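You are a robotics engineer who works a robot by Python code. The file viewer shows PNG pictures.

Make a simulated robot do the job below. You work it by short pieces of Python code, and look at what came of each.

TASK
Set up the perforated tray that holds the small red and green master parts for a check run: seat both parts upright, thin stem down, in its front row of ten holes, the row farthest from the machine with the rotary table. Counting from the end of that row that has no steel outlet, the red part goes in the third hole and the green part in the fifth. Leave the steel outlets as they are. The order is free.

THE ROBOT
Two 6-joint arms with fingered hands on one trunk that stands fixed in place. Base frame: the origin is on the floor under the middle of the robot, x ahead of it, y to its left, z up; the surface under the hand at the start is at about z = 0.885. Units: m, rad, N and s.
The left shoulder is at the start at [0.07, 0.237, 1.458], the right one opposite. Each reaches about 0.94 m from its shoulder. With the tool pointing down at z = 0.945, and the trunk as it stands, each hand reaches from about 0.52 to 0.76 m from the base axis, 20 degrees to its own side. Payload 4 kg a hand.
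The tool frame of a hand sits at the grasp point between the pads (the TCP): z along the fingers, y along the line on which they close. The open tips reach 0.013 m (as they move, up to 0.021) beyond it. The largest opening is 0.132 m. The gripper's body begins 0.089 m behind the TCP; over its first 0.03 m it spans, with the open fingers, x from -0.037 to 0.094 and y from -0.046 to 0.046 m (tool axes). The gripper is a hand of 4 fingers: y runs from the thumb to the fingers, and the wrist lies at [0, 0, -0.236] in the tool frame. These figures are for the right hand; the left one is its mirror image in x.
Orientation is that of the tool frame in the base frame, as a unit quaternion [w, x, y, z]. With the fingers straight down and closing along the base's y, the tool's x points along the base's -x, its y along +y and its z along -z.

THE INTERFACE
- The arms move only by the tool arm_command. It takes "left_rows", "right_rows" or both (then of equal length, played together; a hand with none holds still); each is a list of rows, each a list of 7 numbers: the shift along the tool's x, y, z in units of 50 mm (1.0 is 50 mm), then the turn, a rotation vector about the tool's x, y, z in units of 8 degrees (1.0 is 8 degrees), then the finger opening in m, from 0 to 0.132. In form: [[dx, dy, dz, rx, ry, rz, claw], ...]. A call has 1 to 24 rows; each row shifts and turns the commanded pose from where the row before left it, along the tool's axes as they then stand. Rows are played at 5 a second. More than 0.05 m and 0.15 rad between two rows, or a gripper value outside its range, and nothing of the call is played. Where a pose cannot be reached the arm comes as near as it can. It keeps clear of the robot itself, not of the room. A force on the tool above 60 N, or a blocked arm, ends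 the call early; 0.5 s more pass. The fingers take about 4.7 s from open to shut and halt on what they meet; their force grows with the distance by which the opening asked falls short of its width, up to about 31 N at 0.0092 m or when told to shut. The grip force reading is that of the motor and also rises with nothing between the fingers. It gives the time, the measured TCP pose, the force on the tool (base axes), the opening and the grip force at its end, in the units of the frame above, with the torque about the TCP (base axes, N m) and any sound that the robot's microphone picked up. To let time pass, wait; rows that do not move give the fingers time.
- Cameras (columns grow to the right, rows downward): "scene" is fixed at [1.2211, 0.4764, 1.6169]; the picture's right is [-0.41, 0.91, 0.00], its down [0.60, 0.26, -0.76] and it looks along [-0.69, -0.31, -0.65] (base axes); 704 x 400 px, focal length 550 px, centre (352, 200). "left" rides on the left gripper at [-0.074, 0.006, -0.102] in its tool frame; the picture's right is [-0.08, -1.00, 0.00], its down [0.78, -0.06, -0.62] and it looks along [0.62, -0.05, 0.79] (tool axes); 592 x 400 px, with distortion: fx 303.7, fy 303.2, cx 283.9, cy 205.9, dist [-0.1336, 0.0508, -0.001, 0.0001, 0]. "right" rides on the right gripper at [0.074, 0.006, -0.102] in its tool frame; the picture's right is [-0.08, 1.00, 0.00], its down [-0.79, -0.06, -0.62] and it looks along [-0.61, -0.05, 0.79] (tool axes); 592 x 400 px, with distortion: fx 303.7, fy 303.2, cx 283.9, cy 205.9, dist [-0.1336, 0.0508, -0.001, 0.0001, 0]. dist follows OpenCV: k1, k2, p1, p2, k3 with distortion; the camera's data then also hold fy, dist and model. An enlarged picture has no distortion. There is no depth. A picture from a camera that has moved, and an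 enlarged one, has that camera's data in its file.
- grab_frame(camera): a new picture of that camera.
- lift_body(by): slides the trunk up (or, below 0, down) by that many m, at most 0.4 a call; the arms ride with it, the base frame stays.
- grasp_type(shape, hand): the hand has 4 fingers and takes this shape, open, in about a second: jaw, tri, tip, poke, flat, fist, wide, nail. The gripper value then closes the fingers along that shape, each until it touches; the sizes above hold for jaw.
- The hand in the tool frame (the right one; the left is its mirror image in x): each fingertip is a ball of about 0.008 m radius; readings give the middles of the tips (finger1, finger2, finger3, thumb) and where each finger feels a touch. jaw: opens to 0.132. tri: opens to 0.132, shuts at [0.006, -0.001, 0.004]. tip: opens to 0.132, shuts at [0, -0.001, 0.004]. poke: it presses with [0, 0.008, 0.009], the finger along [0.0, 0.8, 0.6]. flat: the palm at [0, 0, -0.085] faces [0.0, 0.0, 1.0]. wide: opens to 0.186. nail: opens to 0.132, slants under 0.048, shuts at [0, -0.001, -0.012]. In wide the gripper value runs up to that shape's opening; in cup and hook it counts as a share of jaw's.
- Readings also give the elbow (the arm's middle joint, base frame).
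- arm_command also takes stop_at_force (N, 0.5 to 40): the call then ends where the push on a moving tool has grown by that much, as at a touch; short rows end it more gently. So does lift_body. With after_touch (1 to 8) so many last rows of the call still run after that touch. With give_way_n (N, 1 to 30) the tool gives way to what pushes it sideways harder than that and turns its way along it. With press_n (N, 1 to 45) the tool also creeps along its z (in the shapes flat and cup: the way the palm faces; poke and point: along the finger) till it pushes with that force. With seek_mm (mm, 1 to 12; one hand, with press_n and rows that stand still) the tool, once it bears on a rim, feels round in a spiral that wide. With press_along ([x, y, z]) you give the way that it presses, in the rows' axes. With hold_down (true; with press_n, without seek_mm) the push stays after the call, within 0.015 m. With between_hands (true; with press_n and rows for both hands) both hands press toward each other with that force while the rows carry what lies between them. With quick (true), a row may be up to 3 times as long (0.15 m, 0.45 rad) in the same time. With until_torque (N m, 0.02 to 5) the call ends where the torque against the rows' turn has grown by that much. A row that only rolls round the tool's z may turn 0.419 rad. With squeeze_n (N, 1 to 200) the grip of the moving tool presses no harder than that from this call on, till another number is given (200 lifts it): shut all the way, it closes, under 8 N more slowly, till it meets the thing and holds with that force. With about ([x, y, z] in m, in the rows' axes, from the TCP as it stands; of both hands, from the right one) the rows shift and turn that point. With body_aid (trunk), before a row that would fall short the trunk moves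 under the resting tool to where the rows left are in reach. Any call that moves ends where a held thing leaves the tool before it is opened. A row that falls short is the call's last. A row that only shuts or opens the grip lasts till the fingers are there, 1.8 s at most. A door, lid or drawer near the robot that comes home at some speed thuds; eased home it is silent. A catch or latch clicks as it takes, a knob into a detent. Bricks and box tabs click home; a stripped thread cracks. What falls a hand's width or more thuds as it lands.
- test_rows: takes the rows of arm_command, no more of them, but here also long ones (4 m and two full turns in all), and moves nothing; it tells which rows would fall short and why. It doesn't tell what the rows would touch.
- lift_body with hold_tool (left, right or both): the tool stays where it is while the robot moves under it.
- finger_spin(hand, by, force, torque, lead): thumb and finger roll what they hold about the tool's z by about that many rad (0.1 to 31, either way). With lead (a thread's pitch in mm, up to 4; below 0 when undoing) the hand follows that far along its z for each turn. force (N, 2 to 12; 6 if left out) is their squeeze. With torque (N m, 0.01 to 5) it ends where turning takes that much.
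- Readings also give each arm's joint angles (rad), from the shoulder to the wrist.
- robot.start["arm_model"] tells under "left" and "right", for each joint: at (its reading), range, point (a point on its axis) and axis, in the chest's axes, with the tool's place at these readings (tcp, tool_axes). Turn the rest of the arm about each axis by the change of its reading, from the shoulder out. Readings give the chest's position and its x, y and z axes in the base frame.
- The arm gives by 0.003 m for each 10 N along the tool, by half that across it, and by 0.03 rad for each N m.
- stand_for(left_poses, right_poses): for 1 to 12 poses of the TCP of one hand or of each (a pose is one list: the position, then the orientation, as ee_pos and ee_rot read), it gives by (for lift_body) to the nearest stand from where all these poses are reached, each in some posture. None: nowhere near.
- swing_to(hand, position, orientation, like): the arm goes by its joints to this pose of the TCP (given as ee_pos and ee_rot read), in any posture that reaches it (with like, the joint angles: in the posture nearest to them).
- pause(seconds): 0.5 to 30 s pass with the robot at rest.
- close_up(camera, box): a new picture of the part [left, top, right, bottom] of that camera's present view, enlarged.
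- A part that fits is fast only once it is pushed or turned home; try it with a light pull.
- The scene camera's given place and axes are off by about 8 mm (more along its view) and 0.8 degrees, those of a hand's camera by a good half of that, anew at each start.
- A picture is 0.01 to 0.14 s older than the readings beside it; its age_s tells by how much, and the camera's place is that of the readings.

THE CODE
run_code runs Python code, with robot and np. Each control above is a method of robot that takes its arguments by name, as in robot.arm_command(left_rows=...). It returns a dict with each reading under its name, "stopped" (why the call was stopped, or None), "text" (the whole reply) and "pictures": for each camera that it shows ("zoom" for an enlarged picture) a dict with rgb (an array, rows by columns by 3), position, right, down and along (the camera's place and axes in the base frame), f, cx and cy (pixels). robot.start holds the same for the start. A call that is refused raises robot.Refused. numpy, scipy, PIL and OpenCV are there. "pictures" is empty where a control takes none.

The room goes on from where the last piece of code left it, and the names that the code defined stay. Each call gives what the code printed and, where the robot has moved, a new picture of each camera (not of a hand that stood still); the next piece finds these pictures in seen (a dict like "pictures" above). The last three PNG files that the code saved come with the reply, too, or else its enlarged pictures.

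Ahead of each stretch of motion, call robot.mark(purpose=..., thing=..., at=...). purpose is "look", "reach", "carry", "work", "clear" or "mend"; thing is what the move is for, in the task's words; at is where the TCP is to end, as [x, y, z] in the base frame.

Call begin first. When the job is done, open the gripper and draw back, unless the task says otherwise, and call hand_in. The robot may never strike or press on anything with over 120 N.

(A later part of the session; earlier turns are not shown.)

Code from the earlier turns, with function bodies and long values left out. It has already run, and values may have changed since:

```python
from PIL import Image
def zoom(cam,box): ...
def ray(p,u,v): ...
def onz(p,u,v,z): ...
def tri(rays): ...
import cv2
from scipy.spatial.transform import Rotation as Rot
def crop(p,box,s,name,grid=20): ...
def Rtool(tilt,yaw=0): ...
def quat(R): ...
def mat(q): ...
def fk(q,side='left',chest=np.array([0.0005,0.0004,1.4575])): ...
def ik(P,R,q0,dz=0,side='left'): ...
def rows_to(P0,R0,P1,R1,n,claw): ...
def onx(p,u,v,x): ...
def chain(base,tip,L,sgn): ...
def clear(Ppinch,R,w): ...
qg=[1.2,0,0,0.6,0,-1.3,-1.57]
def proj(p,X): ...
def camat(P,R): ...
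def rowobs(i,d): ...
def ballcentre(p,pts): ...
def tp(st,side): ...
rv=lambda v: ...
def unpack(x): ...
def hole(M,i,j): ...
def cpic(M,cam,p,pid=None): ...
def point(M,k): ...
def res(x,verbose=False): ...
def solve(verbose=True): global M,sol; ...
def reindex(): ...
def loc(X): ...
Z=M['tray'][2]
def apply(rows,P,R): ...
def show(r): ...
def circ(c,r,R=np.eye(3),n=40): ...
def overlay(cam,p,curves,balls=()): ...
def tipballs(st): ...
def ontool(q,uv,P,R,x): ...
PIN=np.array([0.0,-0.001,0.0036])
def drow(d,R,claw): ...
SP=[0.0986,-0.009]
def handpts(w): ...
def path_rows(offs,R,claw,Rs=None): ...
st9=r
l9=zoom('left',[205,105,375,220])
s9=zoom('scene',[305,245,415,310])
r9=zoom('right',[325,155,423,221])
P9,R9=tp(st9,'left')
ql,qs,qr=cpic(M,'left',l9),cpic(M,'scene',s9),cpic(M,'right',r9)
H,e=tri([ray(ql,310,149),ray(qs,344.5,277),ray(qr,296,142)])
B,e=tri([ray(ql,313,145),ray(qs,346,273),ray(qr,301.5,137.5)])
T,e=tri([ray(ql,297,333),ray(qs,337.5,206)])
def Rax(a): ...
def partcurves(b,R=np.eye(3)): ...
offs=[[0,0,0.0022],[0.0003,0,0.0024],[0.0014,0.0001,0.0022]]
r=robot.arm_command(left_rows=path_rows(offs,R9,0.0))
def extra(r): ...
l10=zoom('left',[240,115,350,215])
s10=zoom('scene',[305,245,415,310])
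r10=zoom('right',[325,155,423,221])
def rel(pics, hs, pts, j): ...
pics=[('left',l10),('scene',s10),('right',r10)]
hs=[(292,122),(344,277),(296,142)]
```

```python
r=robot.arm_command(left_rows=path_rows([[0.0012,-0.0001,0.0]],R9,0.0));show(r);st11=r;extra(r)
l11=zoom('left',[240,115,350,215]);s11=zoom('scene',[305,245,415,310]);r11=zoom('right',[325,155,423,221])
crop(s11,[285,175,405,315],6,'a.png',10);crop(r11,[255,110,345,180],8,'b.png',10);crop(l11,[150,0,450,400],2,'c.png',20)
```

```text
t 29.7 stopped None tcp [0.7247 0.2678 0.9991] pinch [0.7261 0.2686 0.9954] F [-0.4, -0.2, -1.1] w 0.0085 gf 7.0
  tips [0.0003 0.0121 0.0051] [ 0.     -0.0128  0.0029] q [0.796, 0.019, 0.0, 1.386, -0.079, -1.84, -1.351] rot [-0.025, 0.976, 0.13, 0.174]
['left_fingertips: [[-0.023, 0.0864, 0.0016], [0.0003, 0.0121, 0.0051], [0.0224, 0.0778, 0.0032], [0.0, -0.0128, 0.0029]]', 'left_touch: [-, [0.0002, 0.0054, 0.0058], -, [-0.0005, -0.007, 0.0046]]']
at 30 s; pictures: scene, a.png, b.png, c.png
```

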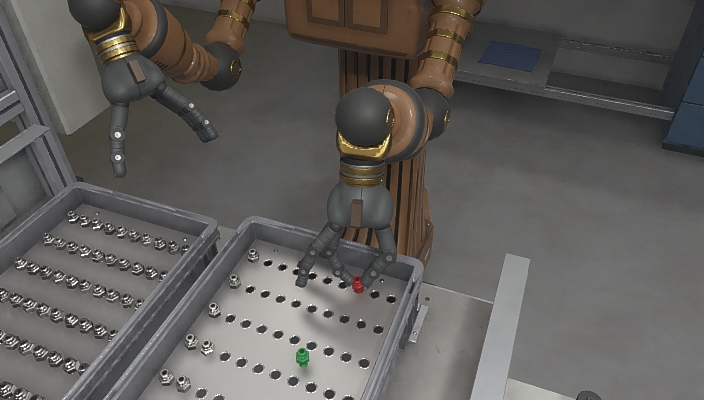

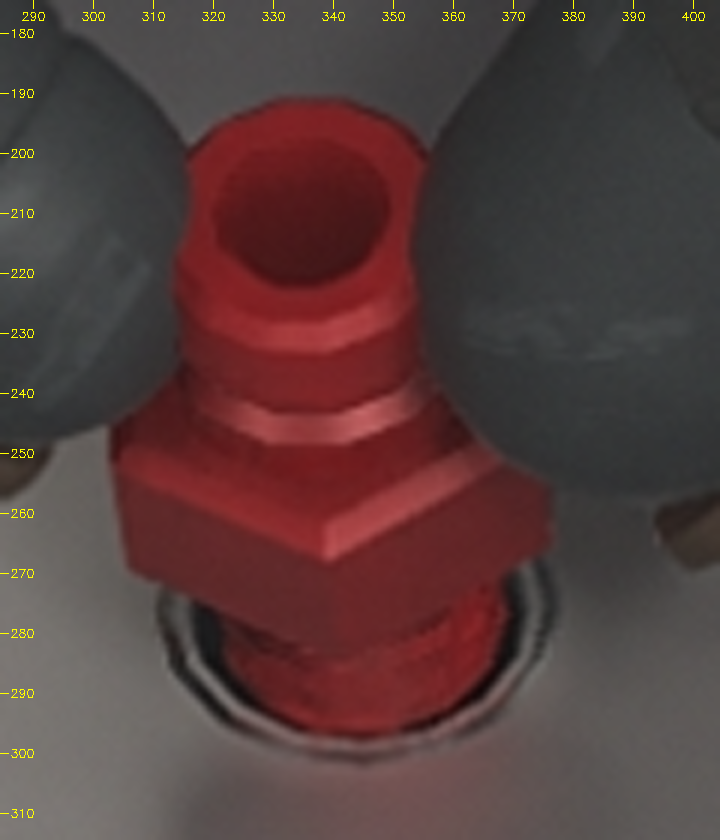

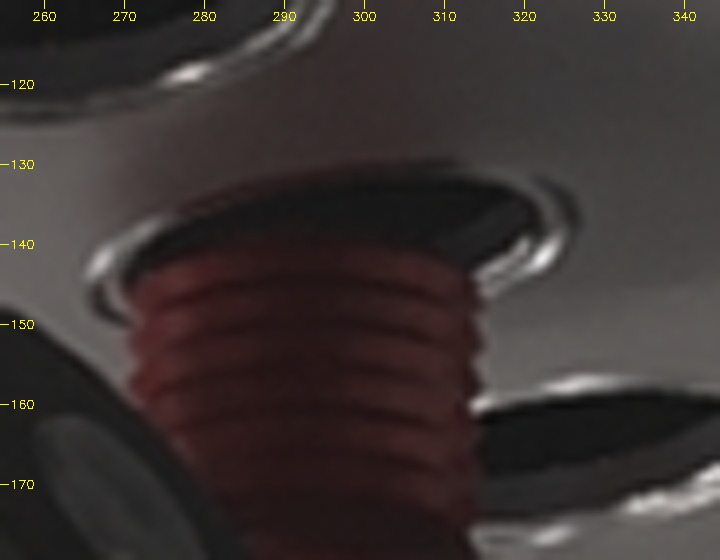

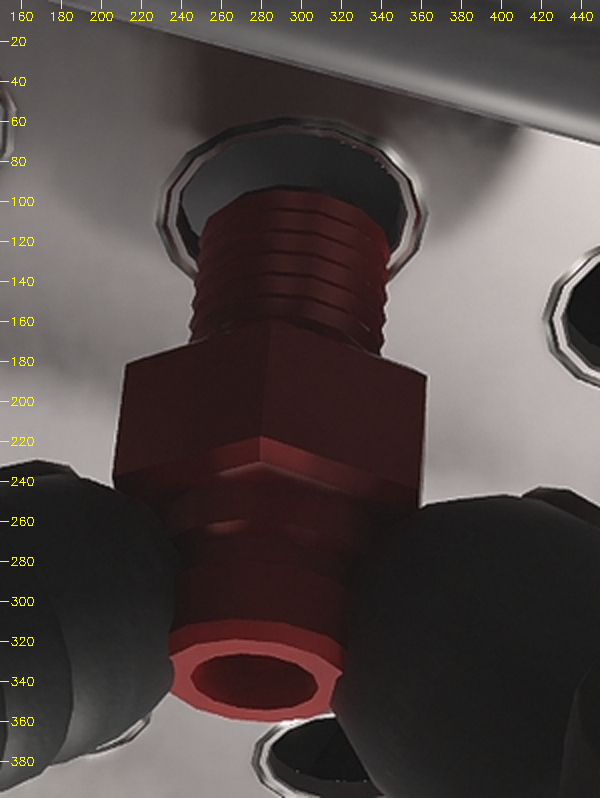

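```python
robot.mark(purpose='carry',thing='red master part',at=[0.7215,0.2668,0.986])
offs=[[-0.0007,-0.0002,-0.0004],[-0.0007,-0.0002,-0.001],[-0.0007,-0.0002,-0.002],[-0.0008,-0.0002,-0.003],[-0.0009,-0.0002,-0.004]]
r=robot.arm_command(left_rows=path_rows(offs,R9,0.0),stop_at_force=2);show(r);st12=r;extra(r)
l12=zoom('left',[240,115,350,215]);s12=zoom('scene',[305,245,415,310]);r12=zoom('right',[325,155,423,221])
crop(s12,[285,175,405,315],6,'a.png',10);crop(r12,[255,110,345,180],8,'b.png',10);crop(l12,[150,0,450,400],2,'c.png',20)
```

```text
t 31.2 stopped None tcp [0.7242 0.2661 0.9943] pinch [0.7253 0.2677 0.9908] F [1.0, -0.6, -0.6] w 0.0085 gf 6.5
  tips [0.0004 0.0103 0.0048] [ 0.     -0.0128  0.0029] q [0.787, 0.016, 0.0, 1.389, -0.082, -1.834, -1.349] rot [-0.025, 0.976, 0.13, 0.174]
['left_fingertips: [[-0.023, 0.0864, 0.0016], [0.0004, 0.0103, 0.0048], [0.0224, 0.0778, 0.0032], [0.0, -0.0128, 0.0029]]', 'left_touch: [-, [0.0002, 0.0054, 0.0051], -, [-0.0003, -0.0075, 0.0054]]']
at 31 s; pictures: scene, left, a.png, b.png, c.png
```

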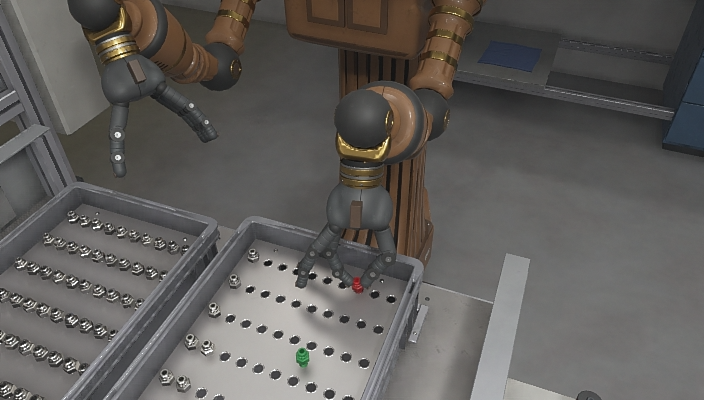

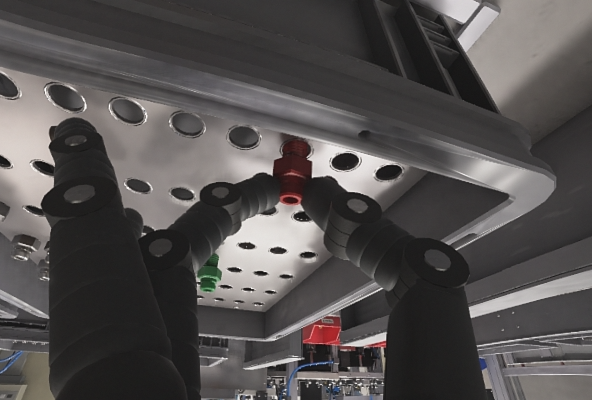

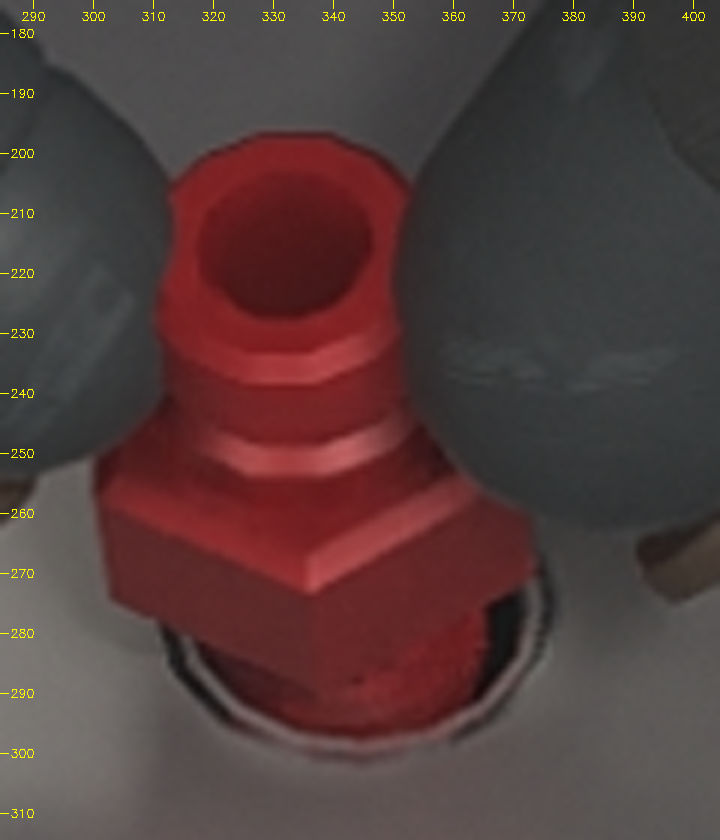

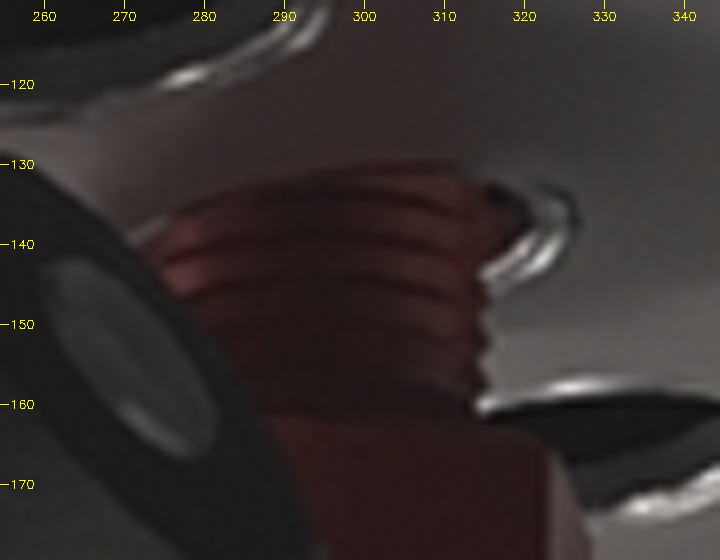

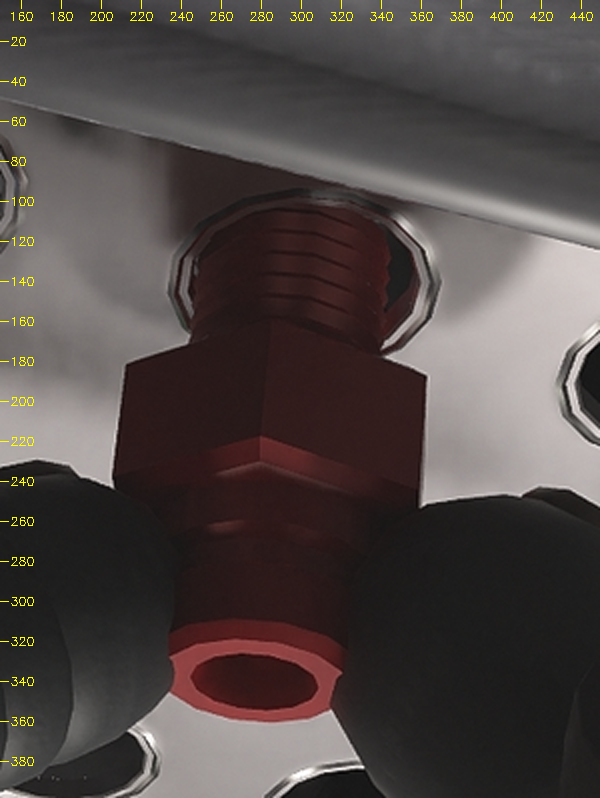

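```python
offs=[[-0.0005,0.0001,-0.0015],[-0.0010,0.0002,-0.0035],[-0.0014,0.0003,-0.0052],[-0.0017,0.0003,-0.0064],[-0.0018,0.0003,-0.0074]]
r=robot.arm_command(left_rows=path_rows(offs,R9,0.0),stop_at_force=3);show(r);st13=r;extra(r)
l13=zoom('left',[30,90,400,230]);s13=zoom('scene',[290,245,400,310]);r13=zoom('right',[320,150,418,216])
```

```text
t 32.6 stopped None tcp [0.7219 0.2665 0.9858] pinch [0.723  0.2681 0.9823] F [-0.4, 0.3, 0.9] w 0.0085 gf 7.6
  tips [0.0004 0.0103 0.0048] [ 0.     -0.0128  0.0029] q [0.771, 0.019, 0.0, 1.395, -0.079, -1.824, -1.349] rot [-0.024, 0.976, 0.131, 0.175]
['left_fingertips: [[-0.0225, 0.0862, 0.0001], [0.0004, 0.0103, 0.0048], [0.0224, 0.0778, 0.0032], [0.0, -0.0128, 0.0029]]', 'left_touch: [-, [-0.0012, 0.0059, 0.0059], -, [-0.0019, -0.0071, 0.0047]]']
at 33 s; pictures: scene, left, 140_zoom.png, 141_zoom.png, 142_zoom.png
```

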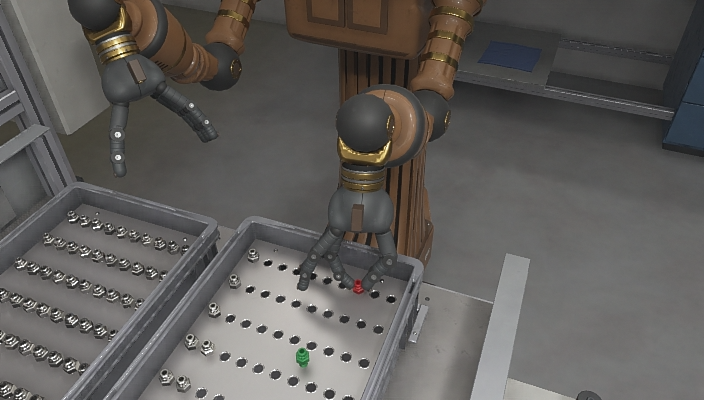

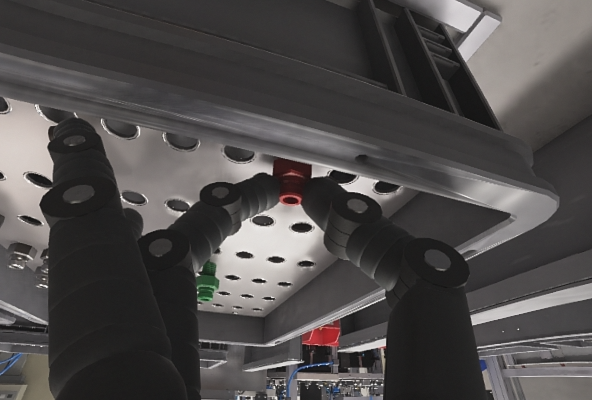

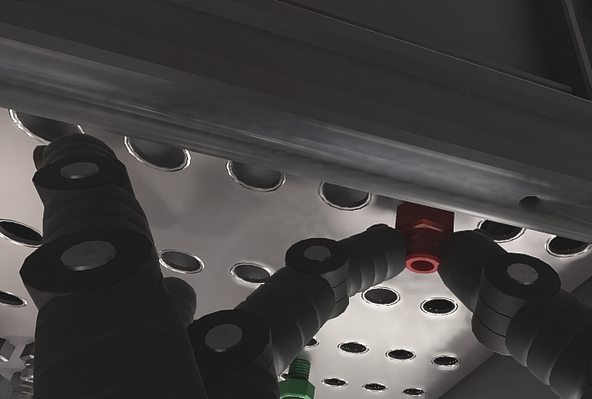

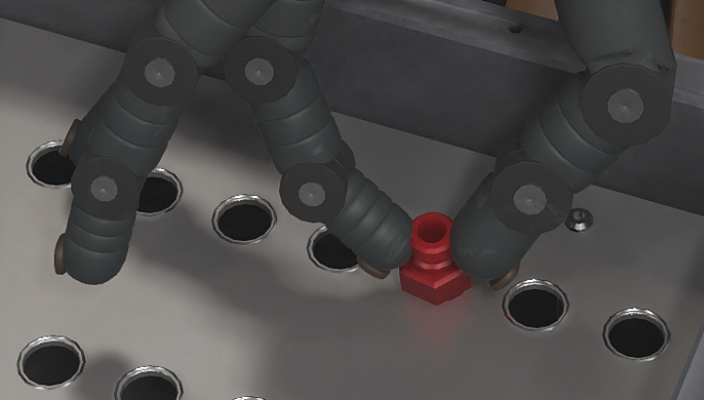

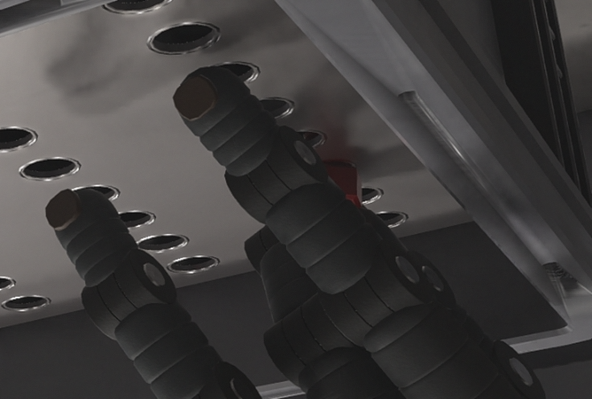

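```python
from scipy.spatial.transform import Slerp
Cc=np.array([0.7213,0.2664,0.9865]);Rc=Rtool(-20.1,-165)
def plan_green(t):
    Rg=Rtool(t,-165);Gg=np.r_[M['green'],Z+0.0265]-Rg@PIN
    D=Gg-Cc
    fr=[0,0,0,0.02,0.08,0.2,0.35,0.5,0.65,0.78,0.88,0.95,0.99,1,1]
    hz=[0,0.005,0.013,0.022,0.029,0.034,0.036,0.036,0.035,0.033,0.029,0.024,0.019,0.014,D[2]]
    offs=[np.r_[D[:2]*f,h] for f,h in zip(fr,hz)]
    sl=Slerp([0,1],Rot.from_matrix([Rc,Rg]))
    Rs=[sl(min(1,f*1.2)).as_matrix() for f in fr]
    cl=[0.026,0.03]+[0.034]*13
    return path_rows(offs,Rc,cl,Rs),Gg,Rg,offs,Rs
for t in (-24,-25,-26):
    rw,Gg,Rg,offs,Rs=plan_green(t)
    print(t,robot.test_rows(left_rows=rw)['text'].split('\n')[0],np.round(ik(Gg,Rg,qg,-0.179)[0],2))
SP[:]=[0.102,-0.012]
rw,Gg,Rg,offs,Rs=plan_green(-25)
print([(round(c[0]*1000),c[1]) for c in (clear(Cc+R_@PIN+o,R_,0.034) for o,R_ in zip(offs,Rs))])
```

```text
-24 left hand would fall short: row 14 (row 14: the arm is stretched; short by 0.004 m and 0.0 rad; the last pose is in reach with the trunk moved by -0.05 m; with body_aid the robot looks for a place from which the rows are in reach) [ 1.39 -0.02  0.    0.18 -0.13 -1.16 -1.26]
-25 every row is in reach [ 1.34 -0.02  0.    0.29 -0.13 -1.2  -1.27]
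-26 every row is in reach [ 1.28 -0.02  0.    0.4  -0.14 -1.24 -1.27]
[(11, 'fth'), (13, 'fth'), (16, 'fth'), (23, 'fth'), (30, 'sth'), (35, 'sth'), (39, 'sth'), (42, 'sth'), (45, 'sth'), (47, 'sth'), (47, 'sth'), (48, 'sth'), (47, 'sth'), (46, 'sth'), (46, 'sth')]
at 33 s; pictures: scene
```

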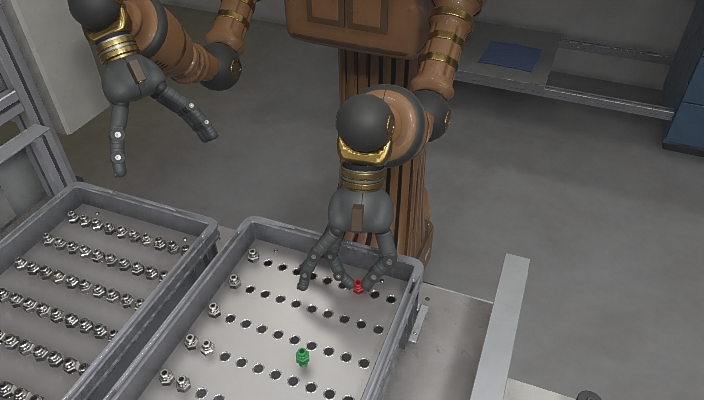

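```python
rw,Gg,Rg,offs,Rs=plan_green(-25.5)
robot.mark(purpose='clear',thing='red master part',at=[float(v) for v in Cc+offs[3]])
r=robot.arm_command(left_rows=rw[:4]);show(r);st14=r;extra(r)
l14=zoom('left',[215,70,375,180]);s14=zoom('scene',[300,250,410,315])
```

```text
t 34.7 stopped None tcp [0.7244 0.2671 1.0076] pinch [0.7255 0.2685 1.0033] F [0.5, 0.3, 0.1] w 0.0342 gf 0.0
  tips [-0.0006  0.025   0.006 ] [ 0.0003 -0.0272  0.003 ] q [0.81, 0.016, 0.0, 1.389, -0.082, -1.859, -1.353] rot [-0.025, 0.976, 0.13, 0.174]
['left_fingertips: [[-0.0227, 0.0995, -0.01], [-0.0006, 0.025, 0.006], [0.023, 0.1016, -0.0119], [0.0003, -0.0272, 0.003]]']
at 35 s; pictures: scene, left, 149_zoom.png, 150_zoom.png
```

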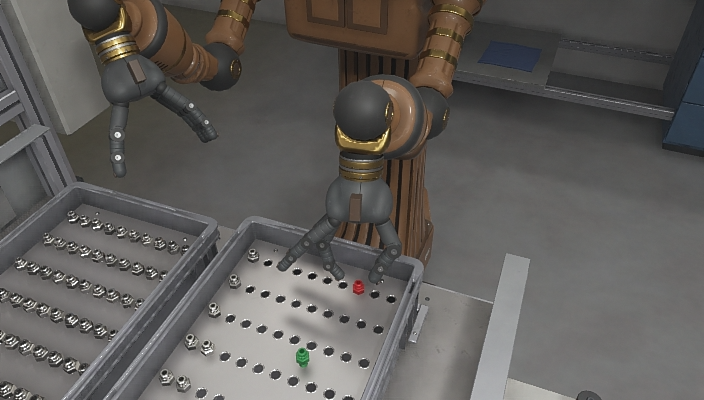

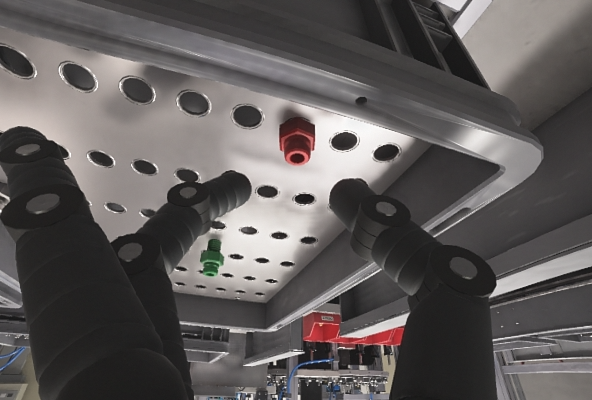

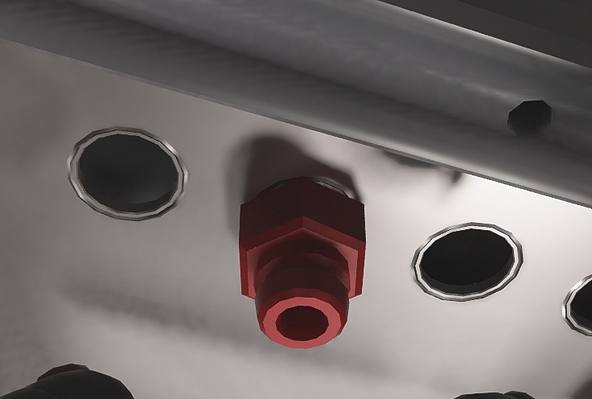

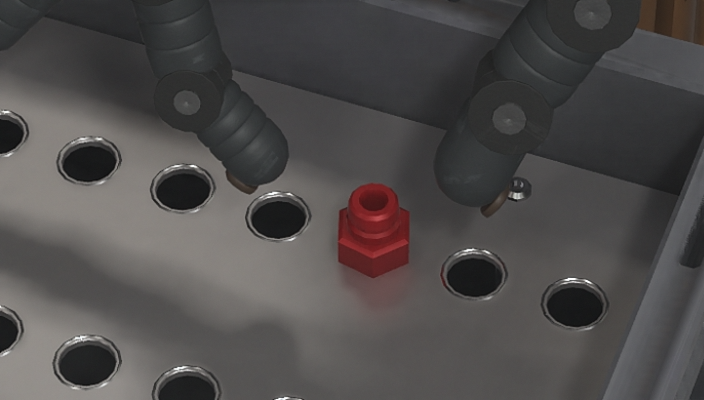

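```python
T,e=tri([ray(cpic(M,'left',l14),302,323),ray(cpic(M,'scene',s14),373,199)]);print('red top rel',T-hole(M,0,3),e)
robot.mark(purpose='reach',thing='green master part',at=[float(v) for v in Gg])
r=robot.arm_command(left_rows=rw[4:]);show(r);st15=r;extra(r);print('aim',Gg,np.round(quat(Rg),3))
l15=zoom('left',[205,120,385,240]);s15=zoom('scene',[245,318,360,385]);r15=zoom('right',[250,170,348,236])
```

```text
red top rel [0.00054131 0.00025862 0.01746875] [np.float64(0.0004496012410941984), np.float64(0.00044960124109417446)]
t 37.5 stopped None tcp [0.8649 0.2502 0.9955] pinch [0.8663 0.2517 0.9914] F [-0.7, -0.4, 0.2] w 0.0342 gf 0.0
  tips [-0.0006  0.025   0.006 ] [ 0.0003 -0.0272  0.003 ] q [1.316, -0.021, 0.0, 0.323, -0.138, -1.22, -1.271] rot [-0.031, 0.968, 0.126, 0.216]
['left_fingertips: [[-0.0227, 0.0995, -0.01], [-0.0006, 0.025, 0.006], [0.0222, 0.1028, -0.0115], [0.0003, -0.0272, 0.003]]']
aim [0.86492179 0.24822844 0.99794355] [-0.029  0.967  0.127  0.219]
at 37 s; pictures: scene, left, 153_zoom.png, 154_zoom.png, 155_zoom.png
```

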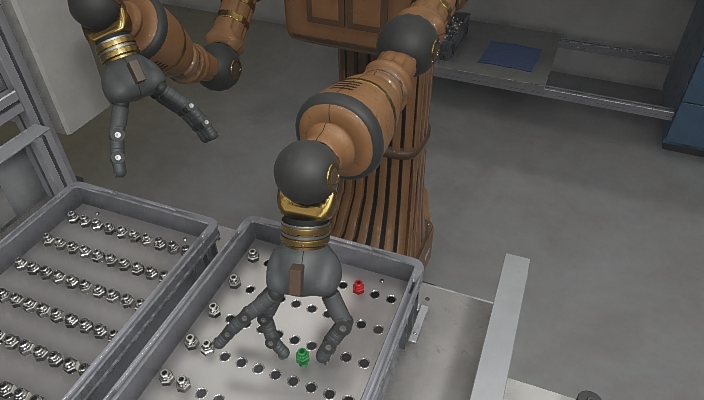

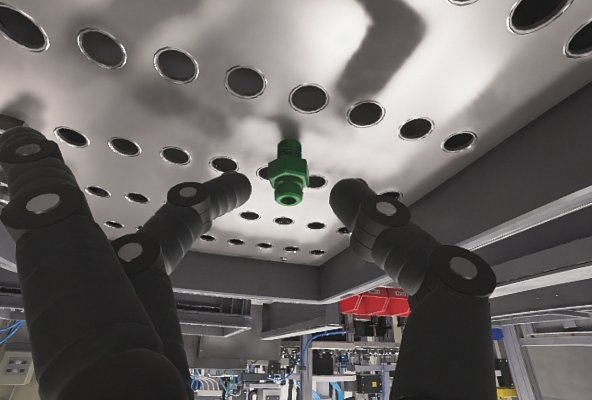

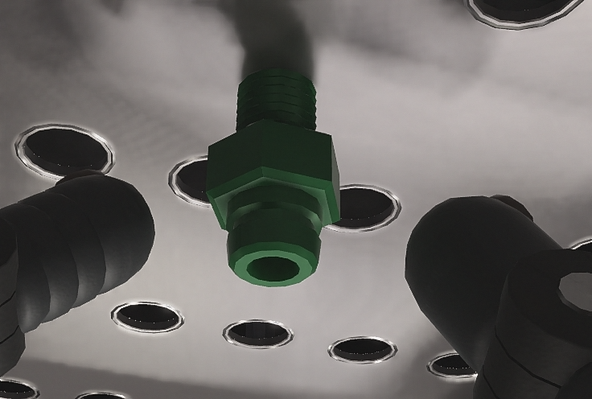

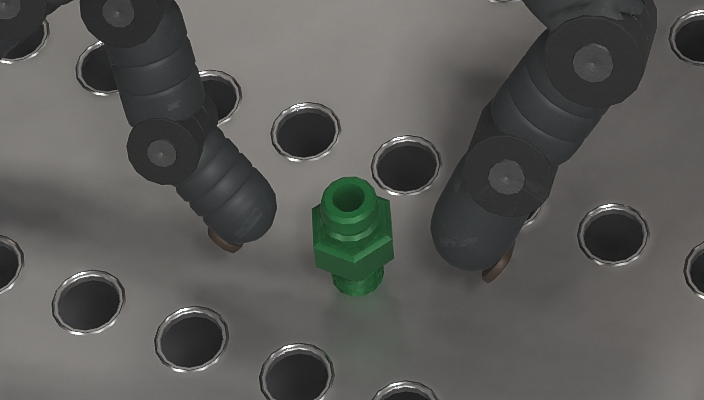

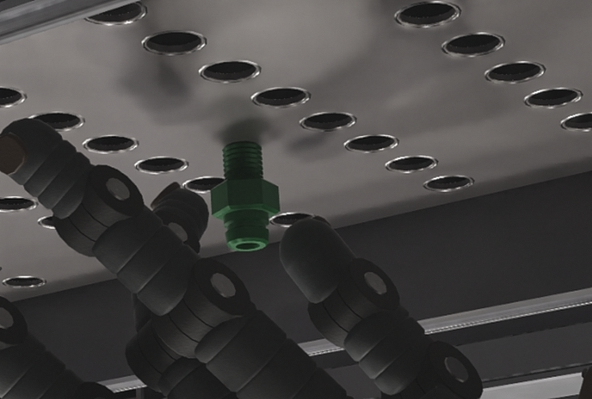

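```python
P15,R15=tp(st15,'left');ql,qs,qr=cpic(M,'left',l15),cpic(M,'scene',s15),cpic(M,'right',r15)
T,e=tri([ray(ql,273,269),ray(qs,348.5,196),ray(qr,248,245.5)]);print('green top',T,np.round(e,4))
c1,a1=ballcentre(l15,[(100,175),(125,182),(145,200),(155,228),(152,252),(138,273)])
c2,a2=ballcentre(l15,[(478,195),(450,198),(425,214),(409,238),(405,265),(410,292)])
X1,e1=tri([ray(ql,*c1),ray(qs,243,209)]);X2,e2=tri([ray(ql,*c2),ray(qs,472,229),ray(qr,310,247)])
print(X1,X2,np.round(e1,4),np.round(e2,4),R15.T@(X1-P15),R15.T@(X2-P15))
u=(X2-X1)/np.linalg.norm(X2-X1);mid=(X1+X2)/2-u*0.0008
print('mid',mid,'need',np.r_[T[:2],T[2]-0.0036]-mid)
```

```text
green top [0.86599486 0.24942004 0.99829446] [0.0004 0.0001 0.0004]
[0.87438215 0.22760761 0.99250358] [0.86051448 0.27625652 0.99429832] [0.0001 0.0001] [0.0001 0.0001 0.0001] [0.00181526 0.02428749 0.00401601] [ 0.0016551  -0.02630077  0.00226914]
mid [0.86766749 0.25116319 0.99337259] need [-0.00167263 -0.00174315  0.00132187]
at 37 s; pictures: none, as the robot has not moved
```

```python
r=robot.arm_command(left_rows=path_rows([[-0.0004,-0.0006,0.0005],[-0.0007,-0.0011,0.0009]],R15,[0.030,0.026]));show(r);st16=r;extra(r)
l16=zoom('left',[215,130,365,230]);s16=zoom('scene',[245,318,360,385]);r16=zoom('right',[250,170,348,236])
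```

```text
t 38.8 stopped None tcp [0.8639 0.2481 0.9983] pinch [0.8647 0.2503 0.9943] F [-0.4, 0.3, 0.3] w 0.0256 gf 0.1
  tips [-0.0006  0.02    0.005 ] [-0.0004 -0.0237  0.0034] q [1.306, -0.023, 0.0, 0.351, -0.14, -1.236, -1.271] rot [-0.032, 0.967, 0.126, 0.217]
['left_fingertips: [[-0.0229, 0.1005, -0.0112], [-0.0006, 0.02, 0.005], [0.0222, 0.0962, -0.0076], [-0.0004, -0.0237, 0.0034]]']
at 39 s; pictures: scene, left, 158_zoom.png, 159_zoom.png, 160_zoom.png
```

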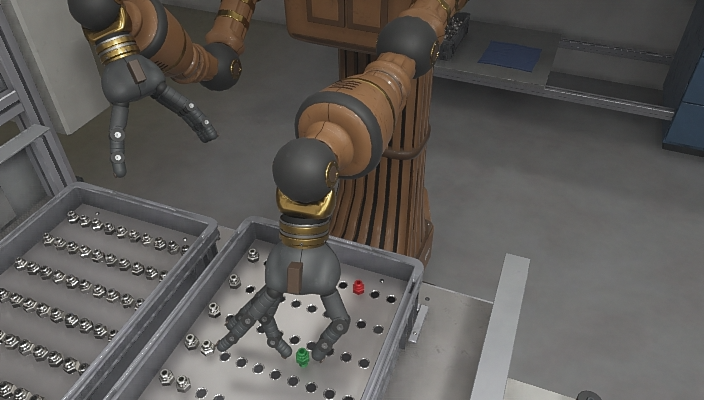

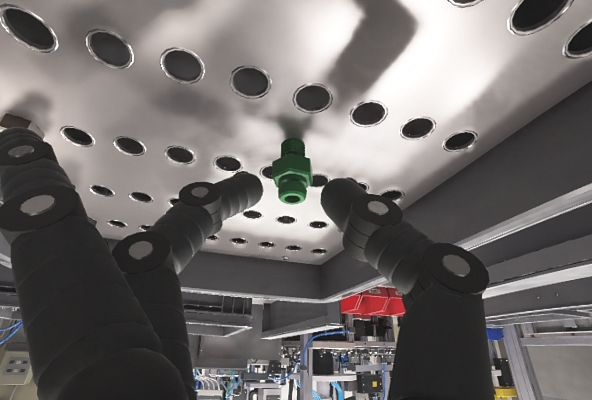

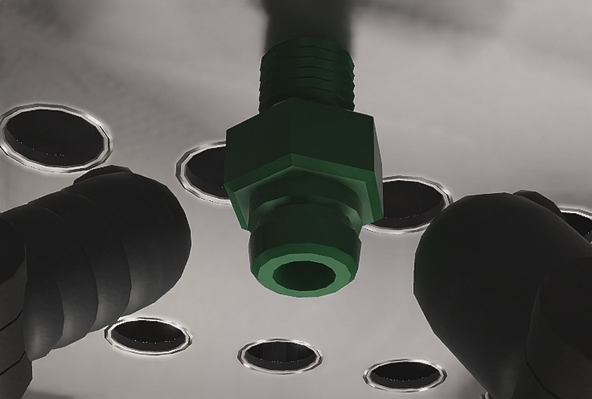

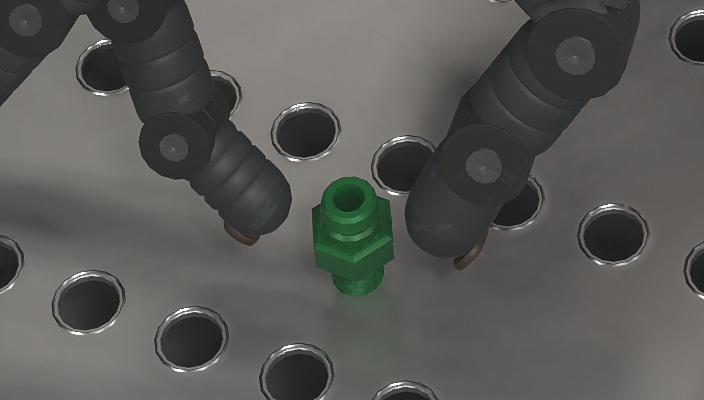

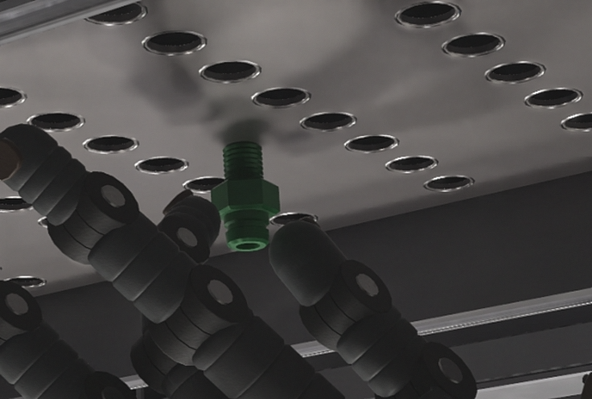

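```python
r=robot.arm_command(left_rows=[[0,0,0,0,0,0,0.0]]*3,squeeze_n=7);show(r);st17=r;extra(r)
l17=zoom('left',[215,130,365,230]);s17=zoom('scene',[245,318,360,385]);r17=zoom('right',[250,170,348,236])
```

```text
t 40.7 stopped None tcp [0.8639 0.2481 0.9987] pinch [0.8649 0.251  0.9949] F [-0.9, -0.3, 0.4] w 0.0077 gf 6.1
  tips [0.     0.0103 0.0055] [-0.0002 -0.0154  0.0029] q [1.306, -0.023, 0.0, 0.351, -0.14, -1.236, -1.271] rot [-0.032, 0.967, 0.126, 0.217]
['left_fingertips: [[-0.023, 0.0855, 0.001], [0.0, 0.0103, 0.0055], [0.023, 0.0846, 0.0025], [-0.0002, -0.0154, 0.0029]]', 'left_touch: [-, [-0.0007, 0.0046, 0.0056], -, [0.0008, -0.0078, 0.0041]]']
at 41 s; pictures: scene, left, 163_zoom.png, 164_zoom.png, 165_zoom.png
```

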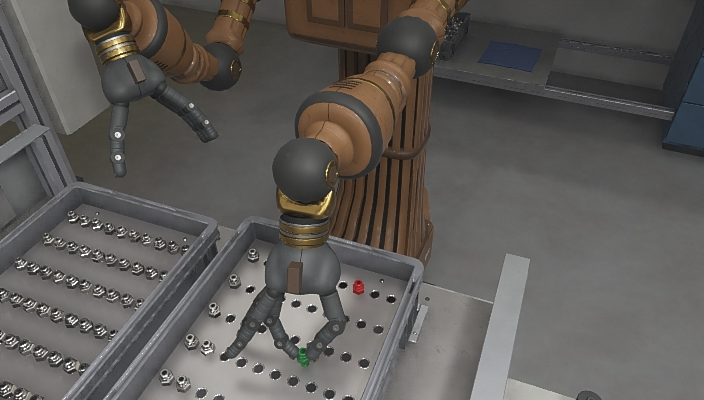

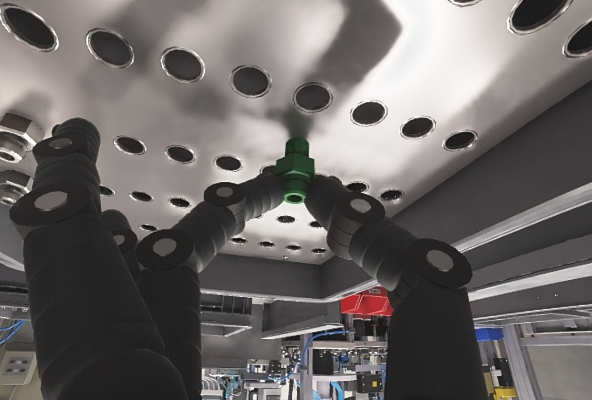

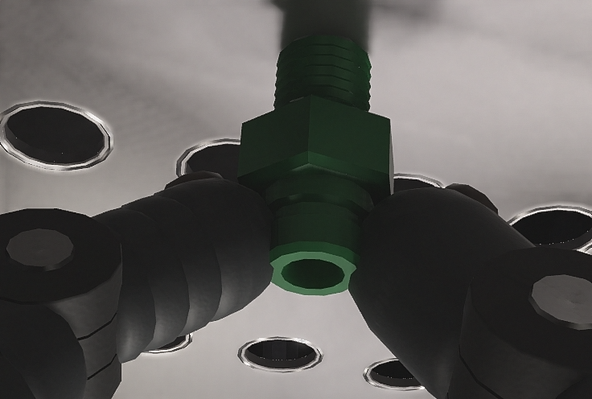

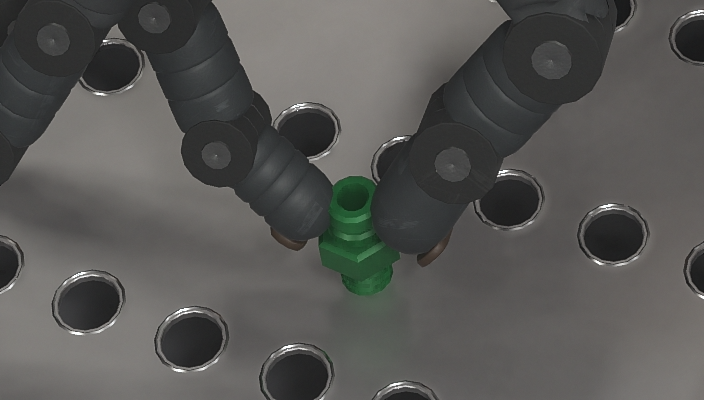

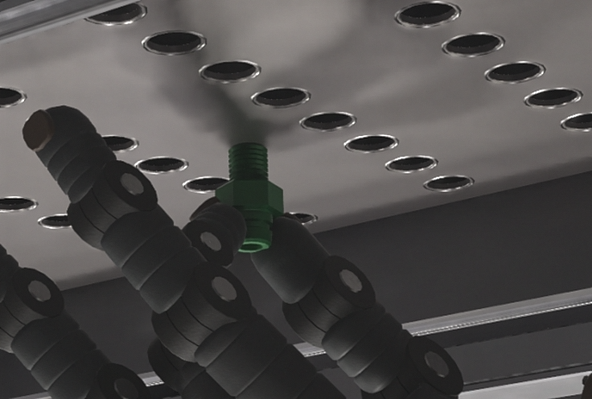

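```python
P17,R17=tp(st17,'left');ql,qs,qr=cpic(M,'left',l17),cpic(M,'scene',s17),cpic(M,'right',r17)
ql0,qs0,qr0=cpic(M,'left',l16),cpic(M,'scene',s16),cpic(M,'right',r16)
T0,e=tri([ray(ql0,304,276),ray(qs0,348.5,196),ray(qr0,248,245.5)]);B0,e=tri([ray(ql0,307,68),ray(qs0,358,276),ray(qr0,242,146)]);print('before',B0,T0-B0)
T,e=tri([ray(ql,312,274),ray(qs,352,195),ray(qr,255,246)]);print('top',T,np.round(e,4))
B,e=tri([ray(ql,324,66),ray(qs,367,275),ray(qr,248,147)]);print('bottom',B,np.round(e,4),T-B)
ax=(T-B)-(T0-B0)*[1,1,0]
Rup=Rax(ax).T;print(np.degrees(Rot.from_matrix(Rup).as_rotvec()))
Rpl=Rup@R17;Bt=R17.T@(B-P17)
Ppl=hole(M,0,5)-Rpl@Bt   # TCP with stem tip at plate level
print('Ppl',Ppl,'tool z',Rpl[:,2])
for sp,w in (([0.0855,0.001],0.012),([0.102,-0.012],0.026)):
    SP[:]=sp
    Pf=Ppl+[0,0,-0.0115]
    pts,names=handpts(w);W=pts[:,:3]@Rpl.T+Pf
    print(clear(Pf+Rpl@[0,-0.001,0.0045],Rpl,w),'plate',(W[:,2]-pts[:,3]-Z).min())
    for nm,c in (('red',hole(M,0,3)),('steel0',hole(M,0,10)),('steel1',hole(M,1,10))):
        dr=np.linalg.norm(W[:,:2]-c[:2],axis=1)
        d=np.minimum(np.hypot(np.maximum(dr-0.0065,0),np.maximum(W[:,2]-Z-0.0185,0)),np.hypot(np.maximum(dr-0.01,0),np.maximum(W[:,2]-Z-0.009,0)))-pts[:,3]
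        print('  ',nm,round(d.min(),4),names[d.argmin()])
```

```text
before [0.86657665 0.2493446  0.96859048] [-0.00053077 -0.0002865   0.02977099]
top [0.8649992  0.24985178 0.99856594] [0.0007 0.0005 0.0008]
bottom [0.8655966  0.25116772 0.96871416] [0.0006 0.0003 0.0004] [-0.00059741 -0.00131594  0.02985178]
[-1.97506424  0.12784598  0.        ]
Ppl [0.72208412 0.21530488 0.99827171] tool z [ 0.40997232  0.08544934 -0.90808651]
(np.float64(0.007812164168268989), 'fth') plate 0.0023228392539635934
   red 0.0107 th
   steel0 0.0189 f1
   steel1 0.0371 f3
(np.float64(0.007038710863730889), 'fth') plate 0.006279058581639241
   red 0.0074 th
   steel0 0.0062 f1
   steel1 0.0294 f3
at 41 s; pictures: none, as the robot has not moved
```

```python
Cc=np.array([0.8641,0.2485,0.9978])
Ph=Ppl+[-0.0002,0,0.0045];D=Ph-Cc
fr=[0.0,0.02,0.07,0.17,0.3,0.45,0.6,0.74,0.86,0.94,0.985,1,1]
hz=[0.005,0.012,0.018,0.022,0.024,0.024,0.024,0.024,0.022,0.019,0.014,0.009,D[2]]
offs=[np.r_[D[:2]*f,h] for f,h in zip(fr,hz)]
sl=Slerp([0,1],Rot.from_matrix([R17,Rpl]));Rs=[sl(f).as_matrix() for f in fr]
rw=path_rows(offs,R17,0.0,Rs)
t_=robot.test_rows(left_rows=rw+[drow([0,0,-0.016],Rpl,0)])['text'];print(t_)
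if t_.startswith('every'):
    robot.mark(purpose='carry',thing='green master part',at=[float(v) for v in Ppl+[0,0,-0.0115]])
    r=robot.arm_command(left_rows=rw);show(r);st18=r;extra(r);print('aim',Ph)
    l18=zoom('left',[240,115,350,215]);s18=zoom('scene',[272,236,382,301]);r18=zoom('right',[315,148,413,214])
```

```text
every row is in reach
left fingertips at the last pose, as now bent (base frame): [[0.725, 0.126, 0.979], [0.727, 0.205, 0.982], [0.766, 0.139, 0.997], [0.72, 0.229, 0.984]]
t 43.8 stopped None tcp [0.7233 0.2139 1.0012] pinch [0.7244 0.2162 0.9969] F [0.5, -1.3, -0.5] w 0.0074 gf 3.1
  tips [-0.0003  0.0114  0.0062] [-0.0002 -0.0154  0.0029] q [0.742, -0.101, 0.0, 1.473, -0.185, -1.792, -1.326] rot [-0.015, 0.968, 0.132, 0.214]
['left_fingertips: [[-0.0233, 0.0894, -0.0033], [-0.0003, 0.0114, 0.0062], [0.0232, 0.0884, -0.0021], [-0.0002, -0.0154, 0.0029]]', 'left_touch: [-, [0.0001, 0.0054, 0.0047], -, [0.0003, -0.0071, 0.0042]]']
aim [0.72188412 0.21530488 1.00277171]
at 44 s; pictures: scene, left, 169_zoom.png, 170_zoom.png, 171_zoom.png
```

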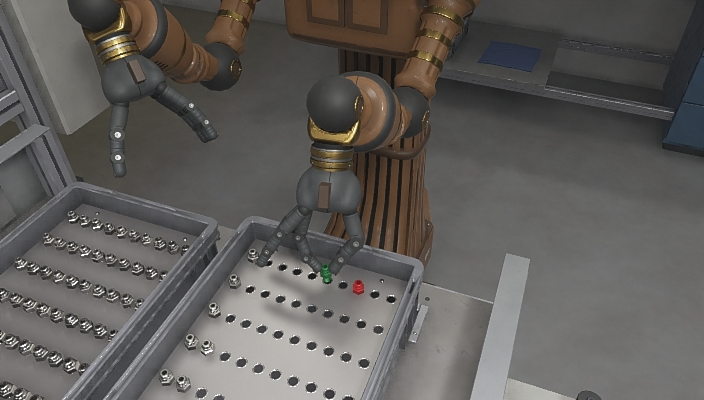

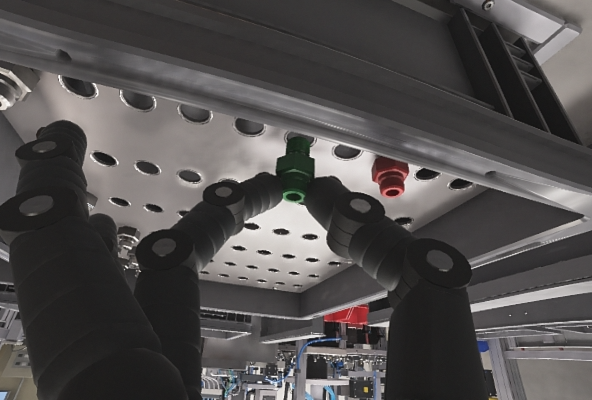

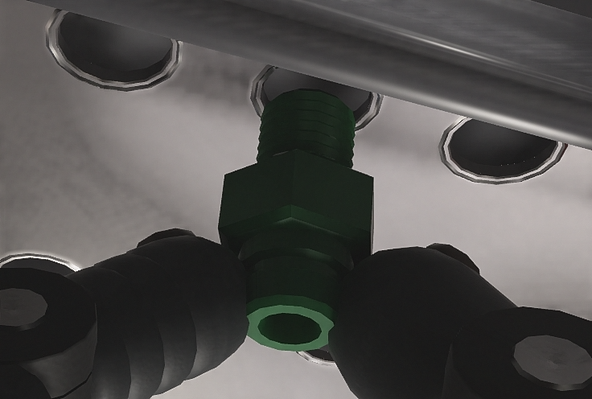

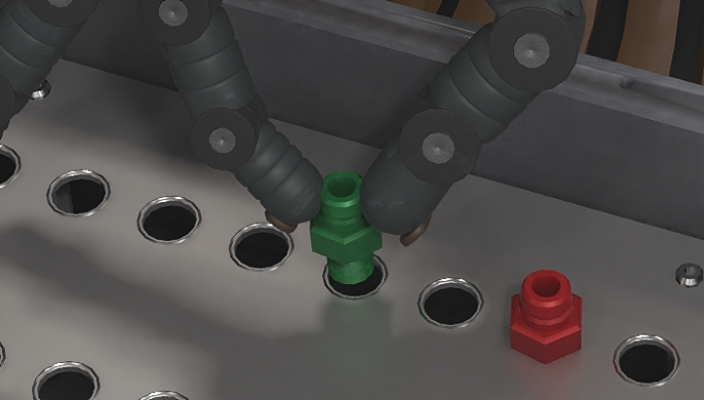

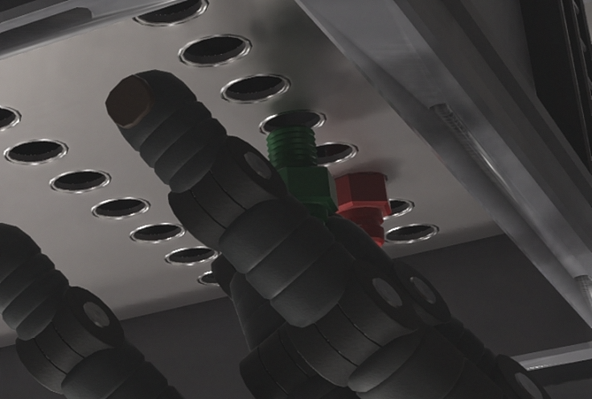

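```python
def bright(p): q=dict(p);q['rgb']=(255*(p['rgb']/255.)**0.6).astype(np.uint8);return q
crop(bright(s18),[295,165,405,310],6,'a.png',10);crop(bright(r18),[245,100,345,175],8,'b.png',10);crop(bright(l18),[220,40,410,180],5,'c.png',10)
```

```text
at 44 s; pictures: a.png, b.png, c.png
```

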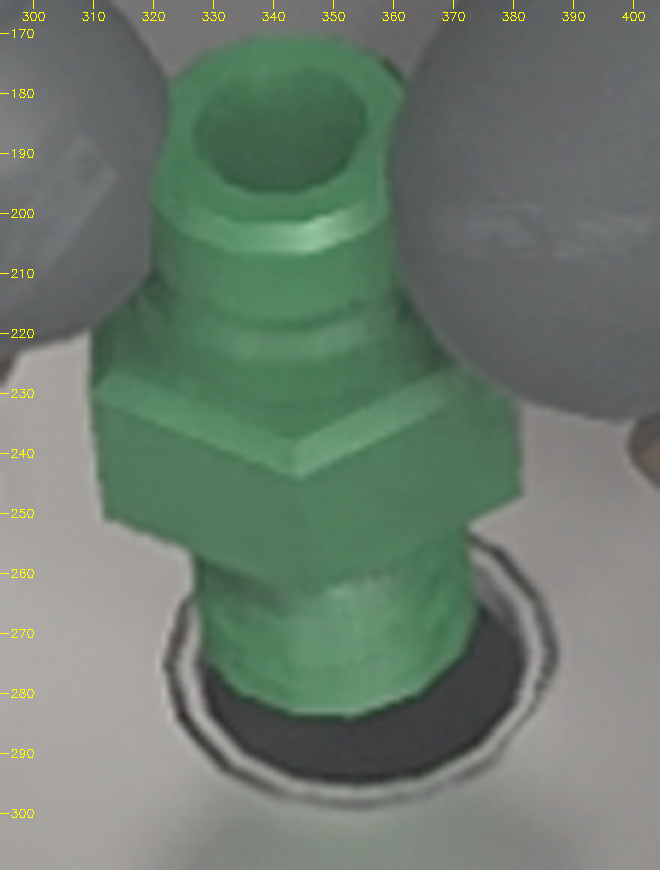

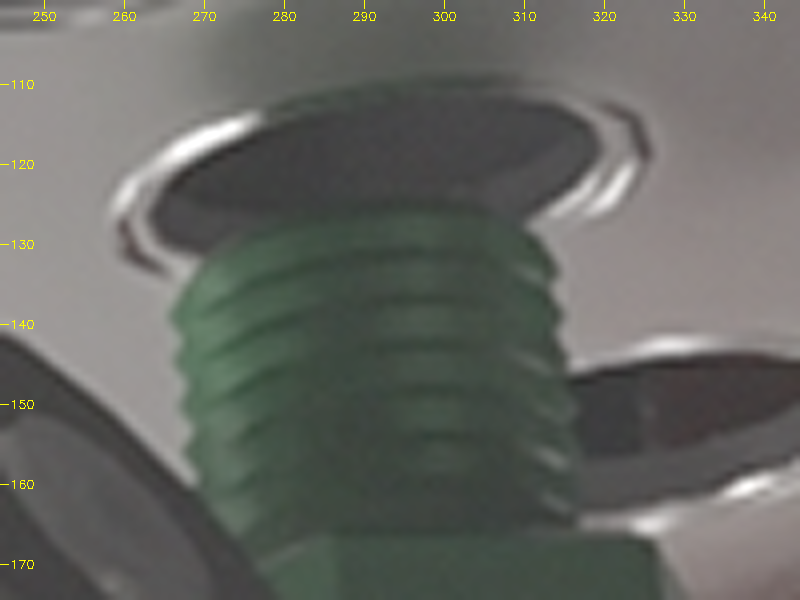

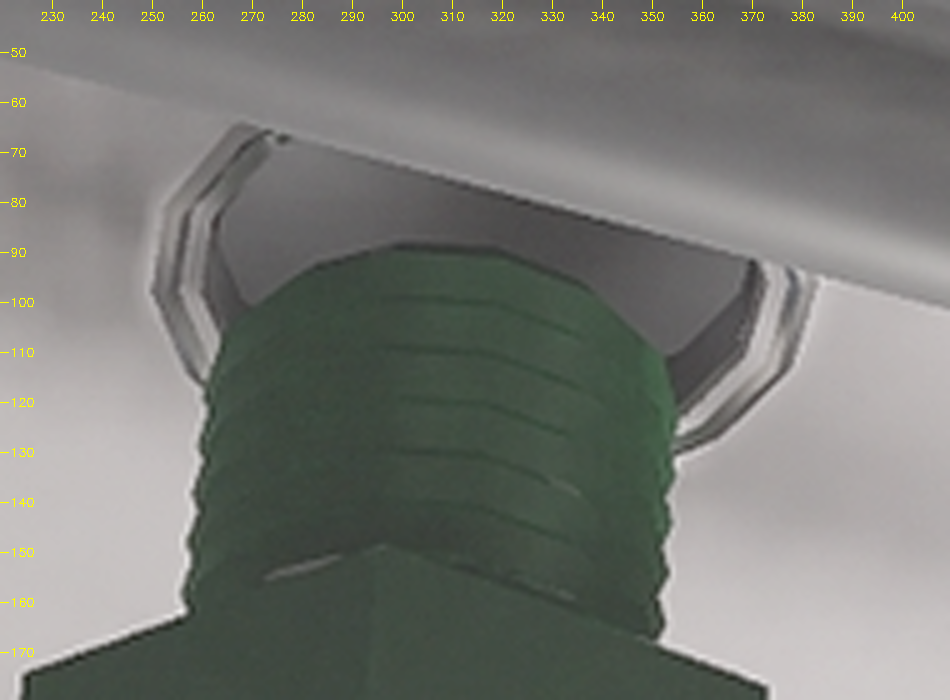

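```python
pics=[('left',l18),('scene',s18),('right',r18)];hs=[(316.5,97),(354.5,274),(292,122)]
print(rel(pics,hs,[(308,115),(351,268),(290,133)],5),rel(pics,hs,[(289,329),(341,186),None],5))
```

```text
(array([ 0.63, -0.64,  2.8 ]), array([0.21, 0.11, 0.18])) (array([ 1.19, -1.54, 32.73]), array([0.04, 0.04]))
at 44 s; pictures: none, as the robot has not moved
```

```python
P18,R18=tp(st18,'left')
offs=[[-0.0001,0.0001,-0.0015],[-0.00015,0.00015,-0.0027],[-0.00015,0.00015,-0.0037],[-0.0002,0.0002,-0.005],[-0.0002,0.0002,-0.007],[-0.0003,0.0003,-0.0095],[-0.0003,0.0004,-0.012],[-0.0003,0.0004,-0.0135],[-0.0003,0.0004,-0.0145]]
r=robot.arm_command(left_rows=path_rows(offs,R18,0.0),stop_at_force=2);show(r);st19=r;extra(r)
l19=zoom('left',[20,80,440,230]);s19=zoom('scene',[262,236,372,301]);r19=zoom('right',[315,148,413,214])
```

```text
t 45.8 stopped None tcp [0.7237 0.215  0.9877] pinch [0.7248 0.2173 0.9834] F [-0.8, 0.0, -0.7] w 0.0074 gf 3.2
  tips [-0.0003  0.0114  0.0062] [-0.0002 -0.0154  0.0029] q [0.721, -0.099, 0.0, 1.466, -0.183, -1.765, -1.325] rot [-0.015, 0.968, 0.132, 0.213]
['left_fingertips: [[-0.0233, 0.0894, -0.0033], [-0.0003, 0.0114, 0.0062], [0.0228, 0.0906, -0.0035], [-0.0002, -0.0154, 0.0029]]', 'left_touch: [-, [-0.0002, 0.0058, 0.0053], -, [0.0, -0.0072, 0.0037]]']
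at 46 s; pictures: scene, left, 174_zoom.png, 175_zoom.png, 176_zoom.png
```

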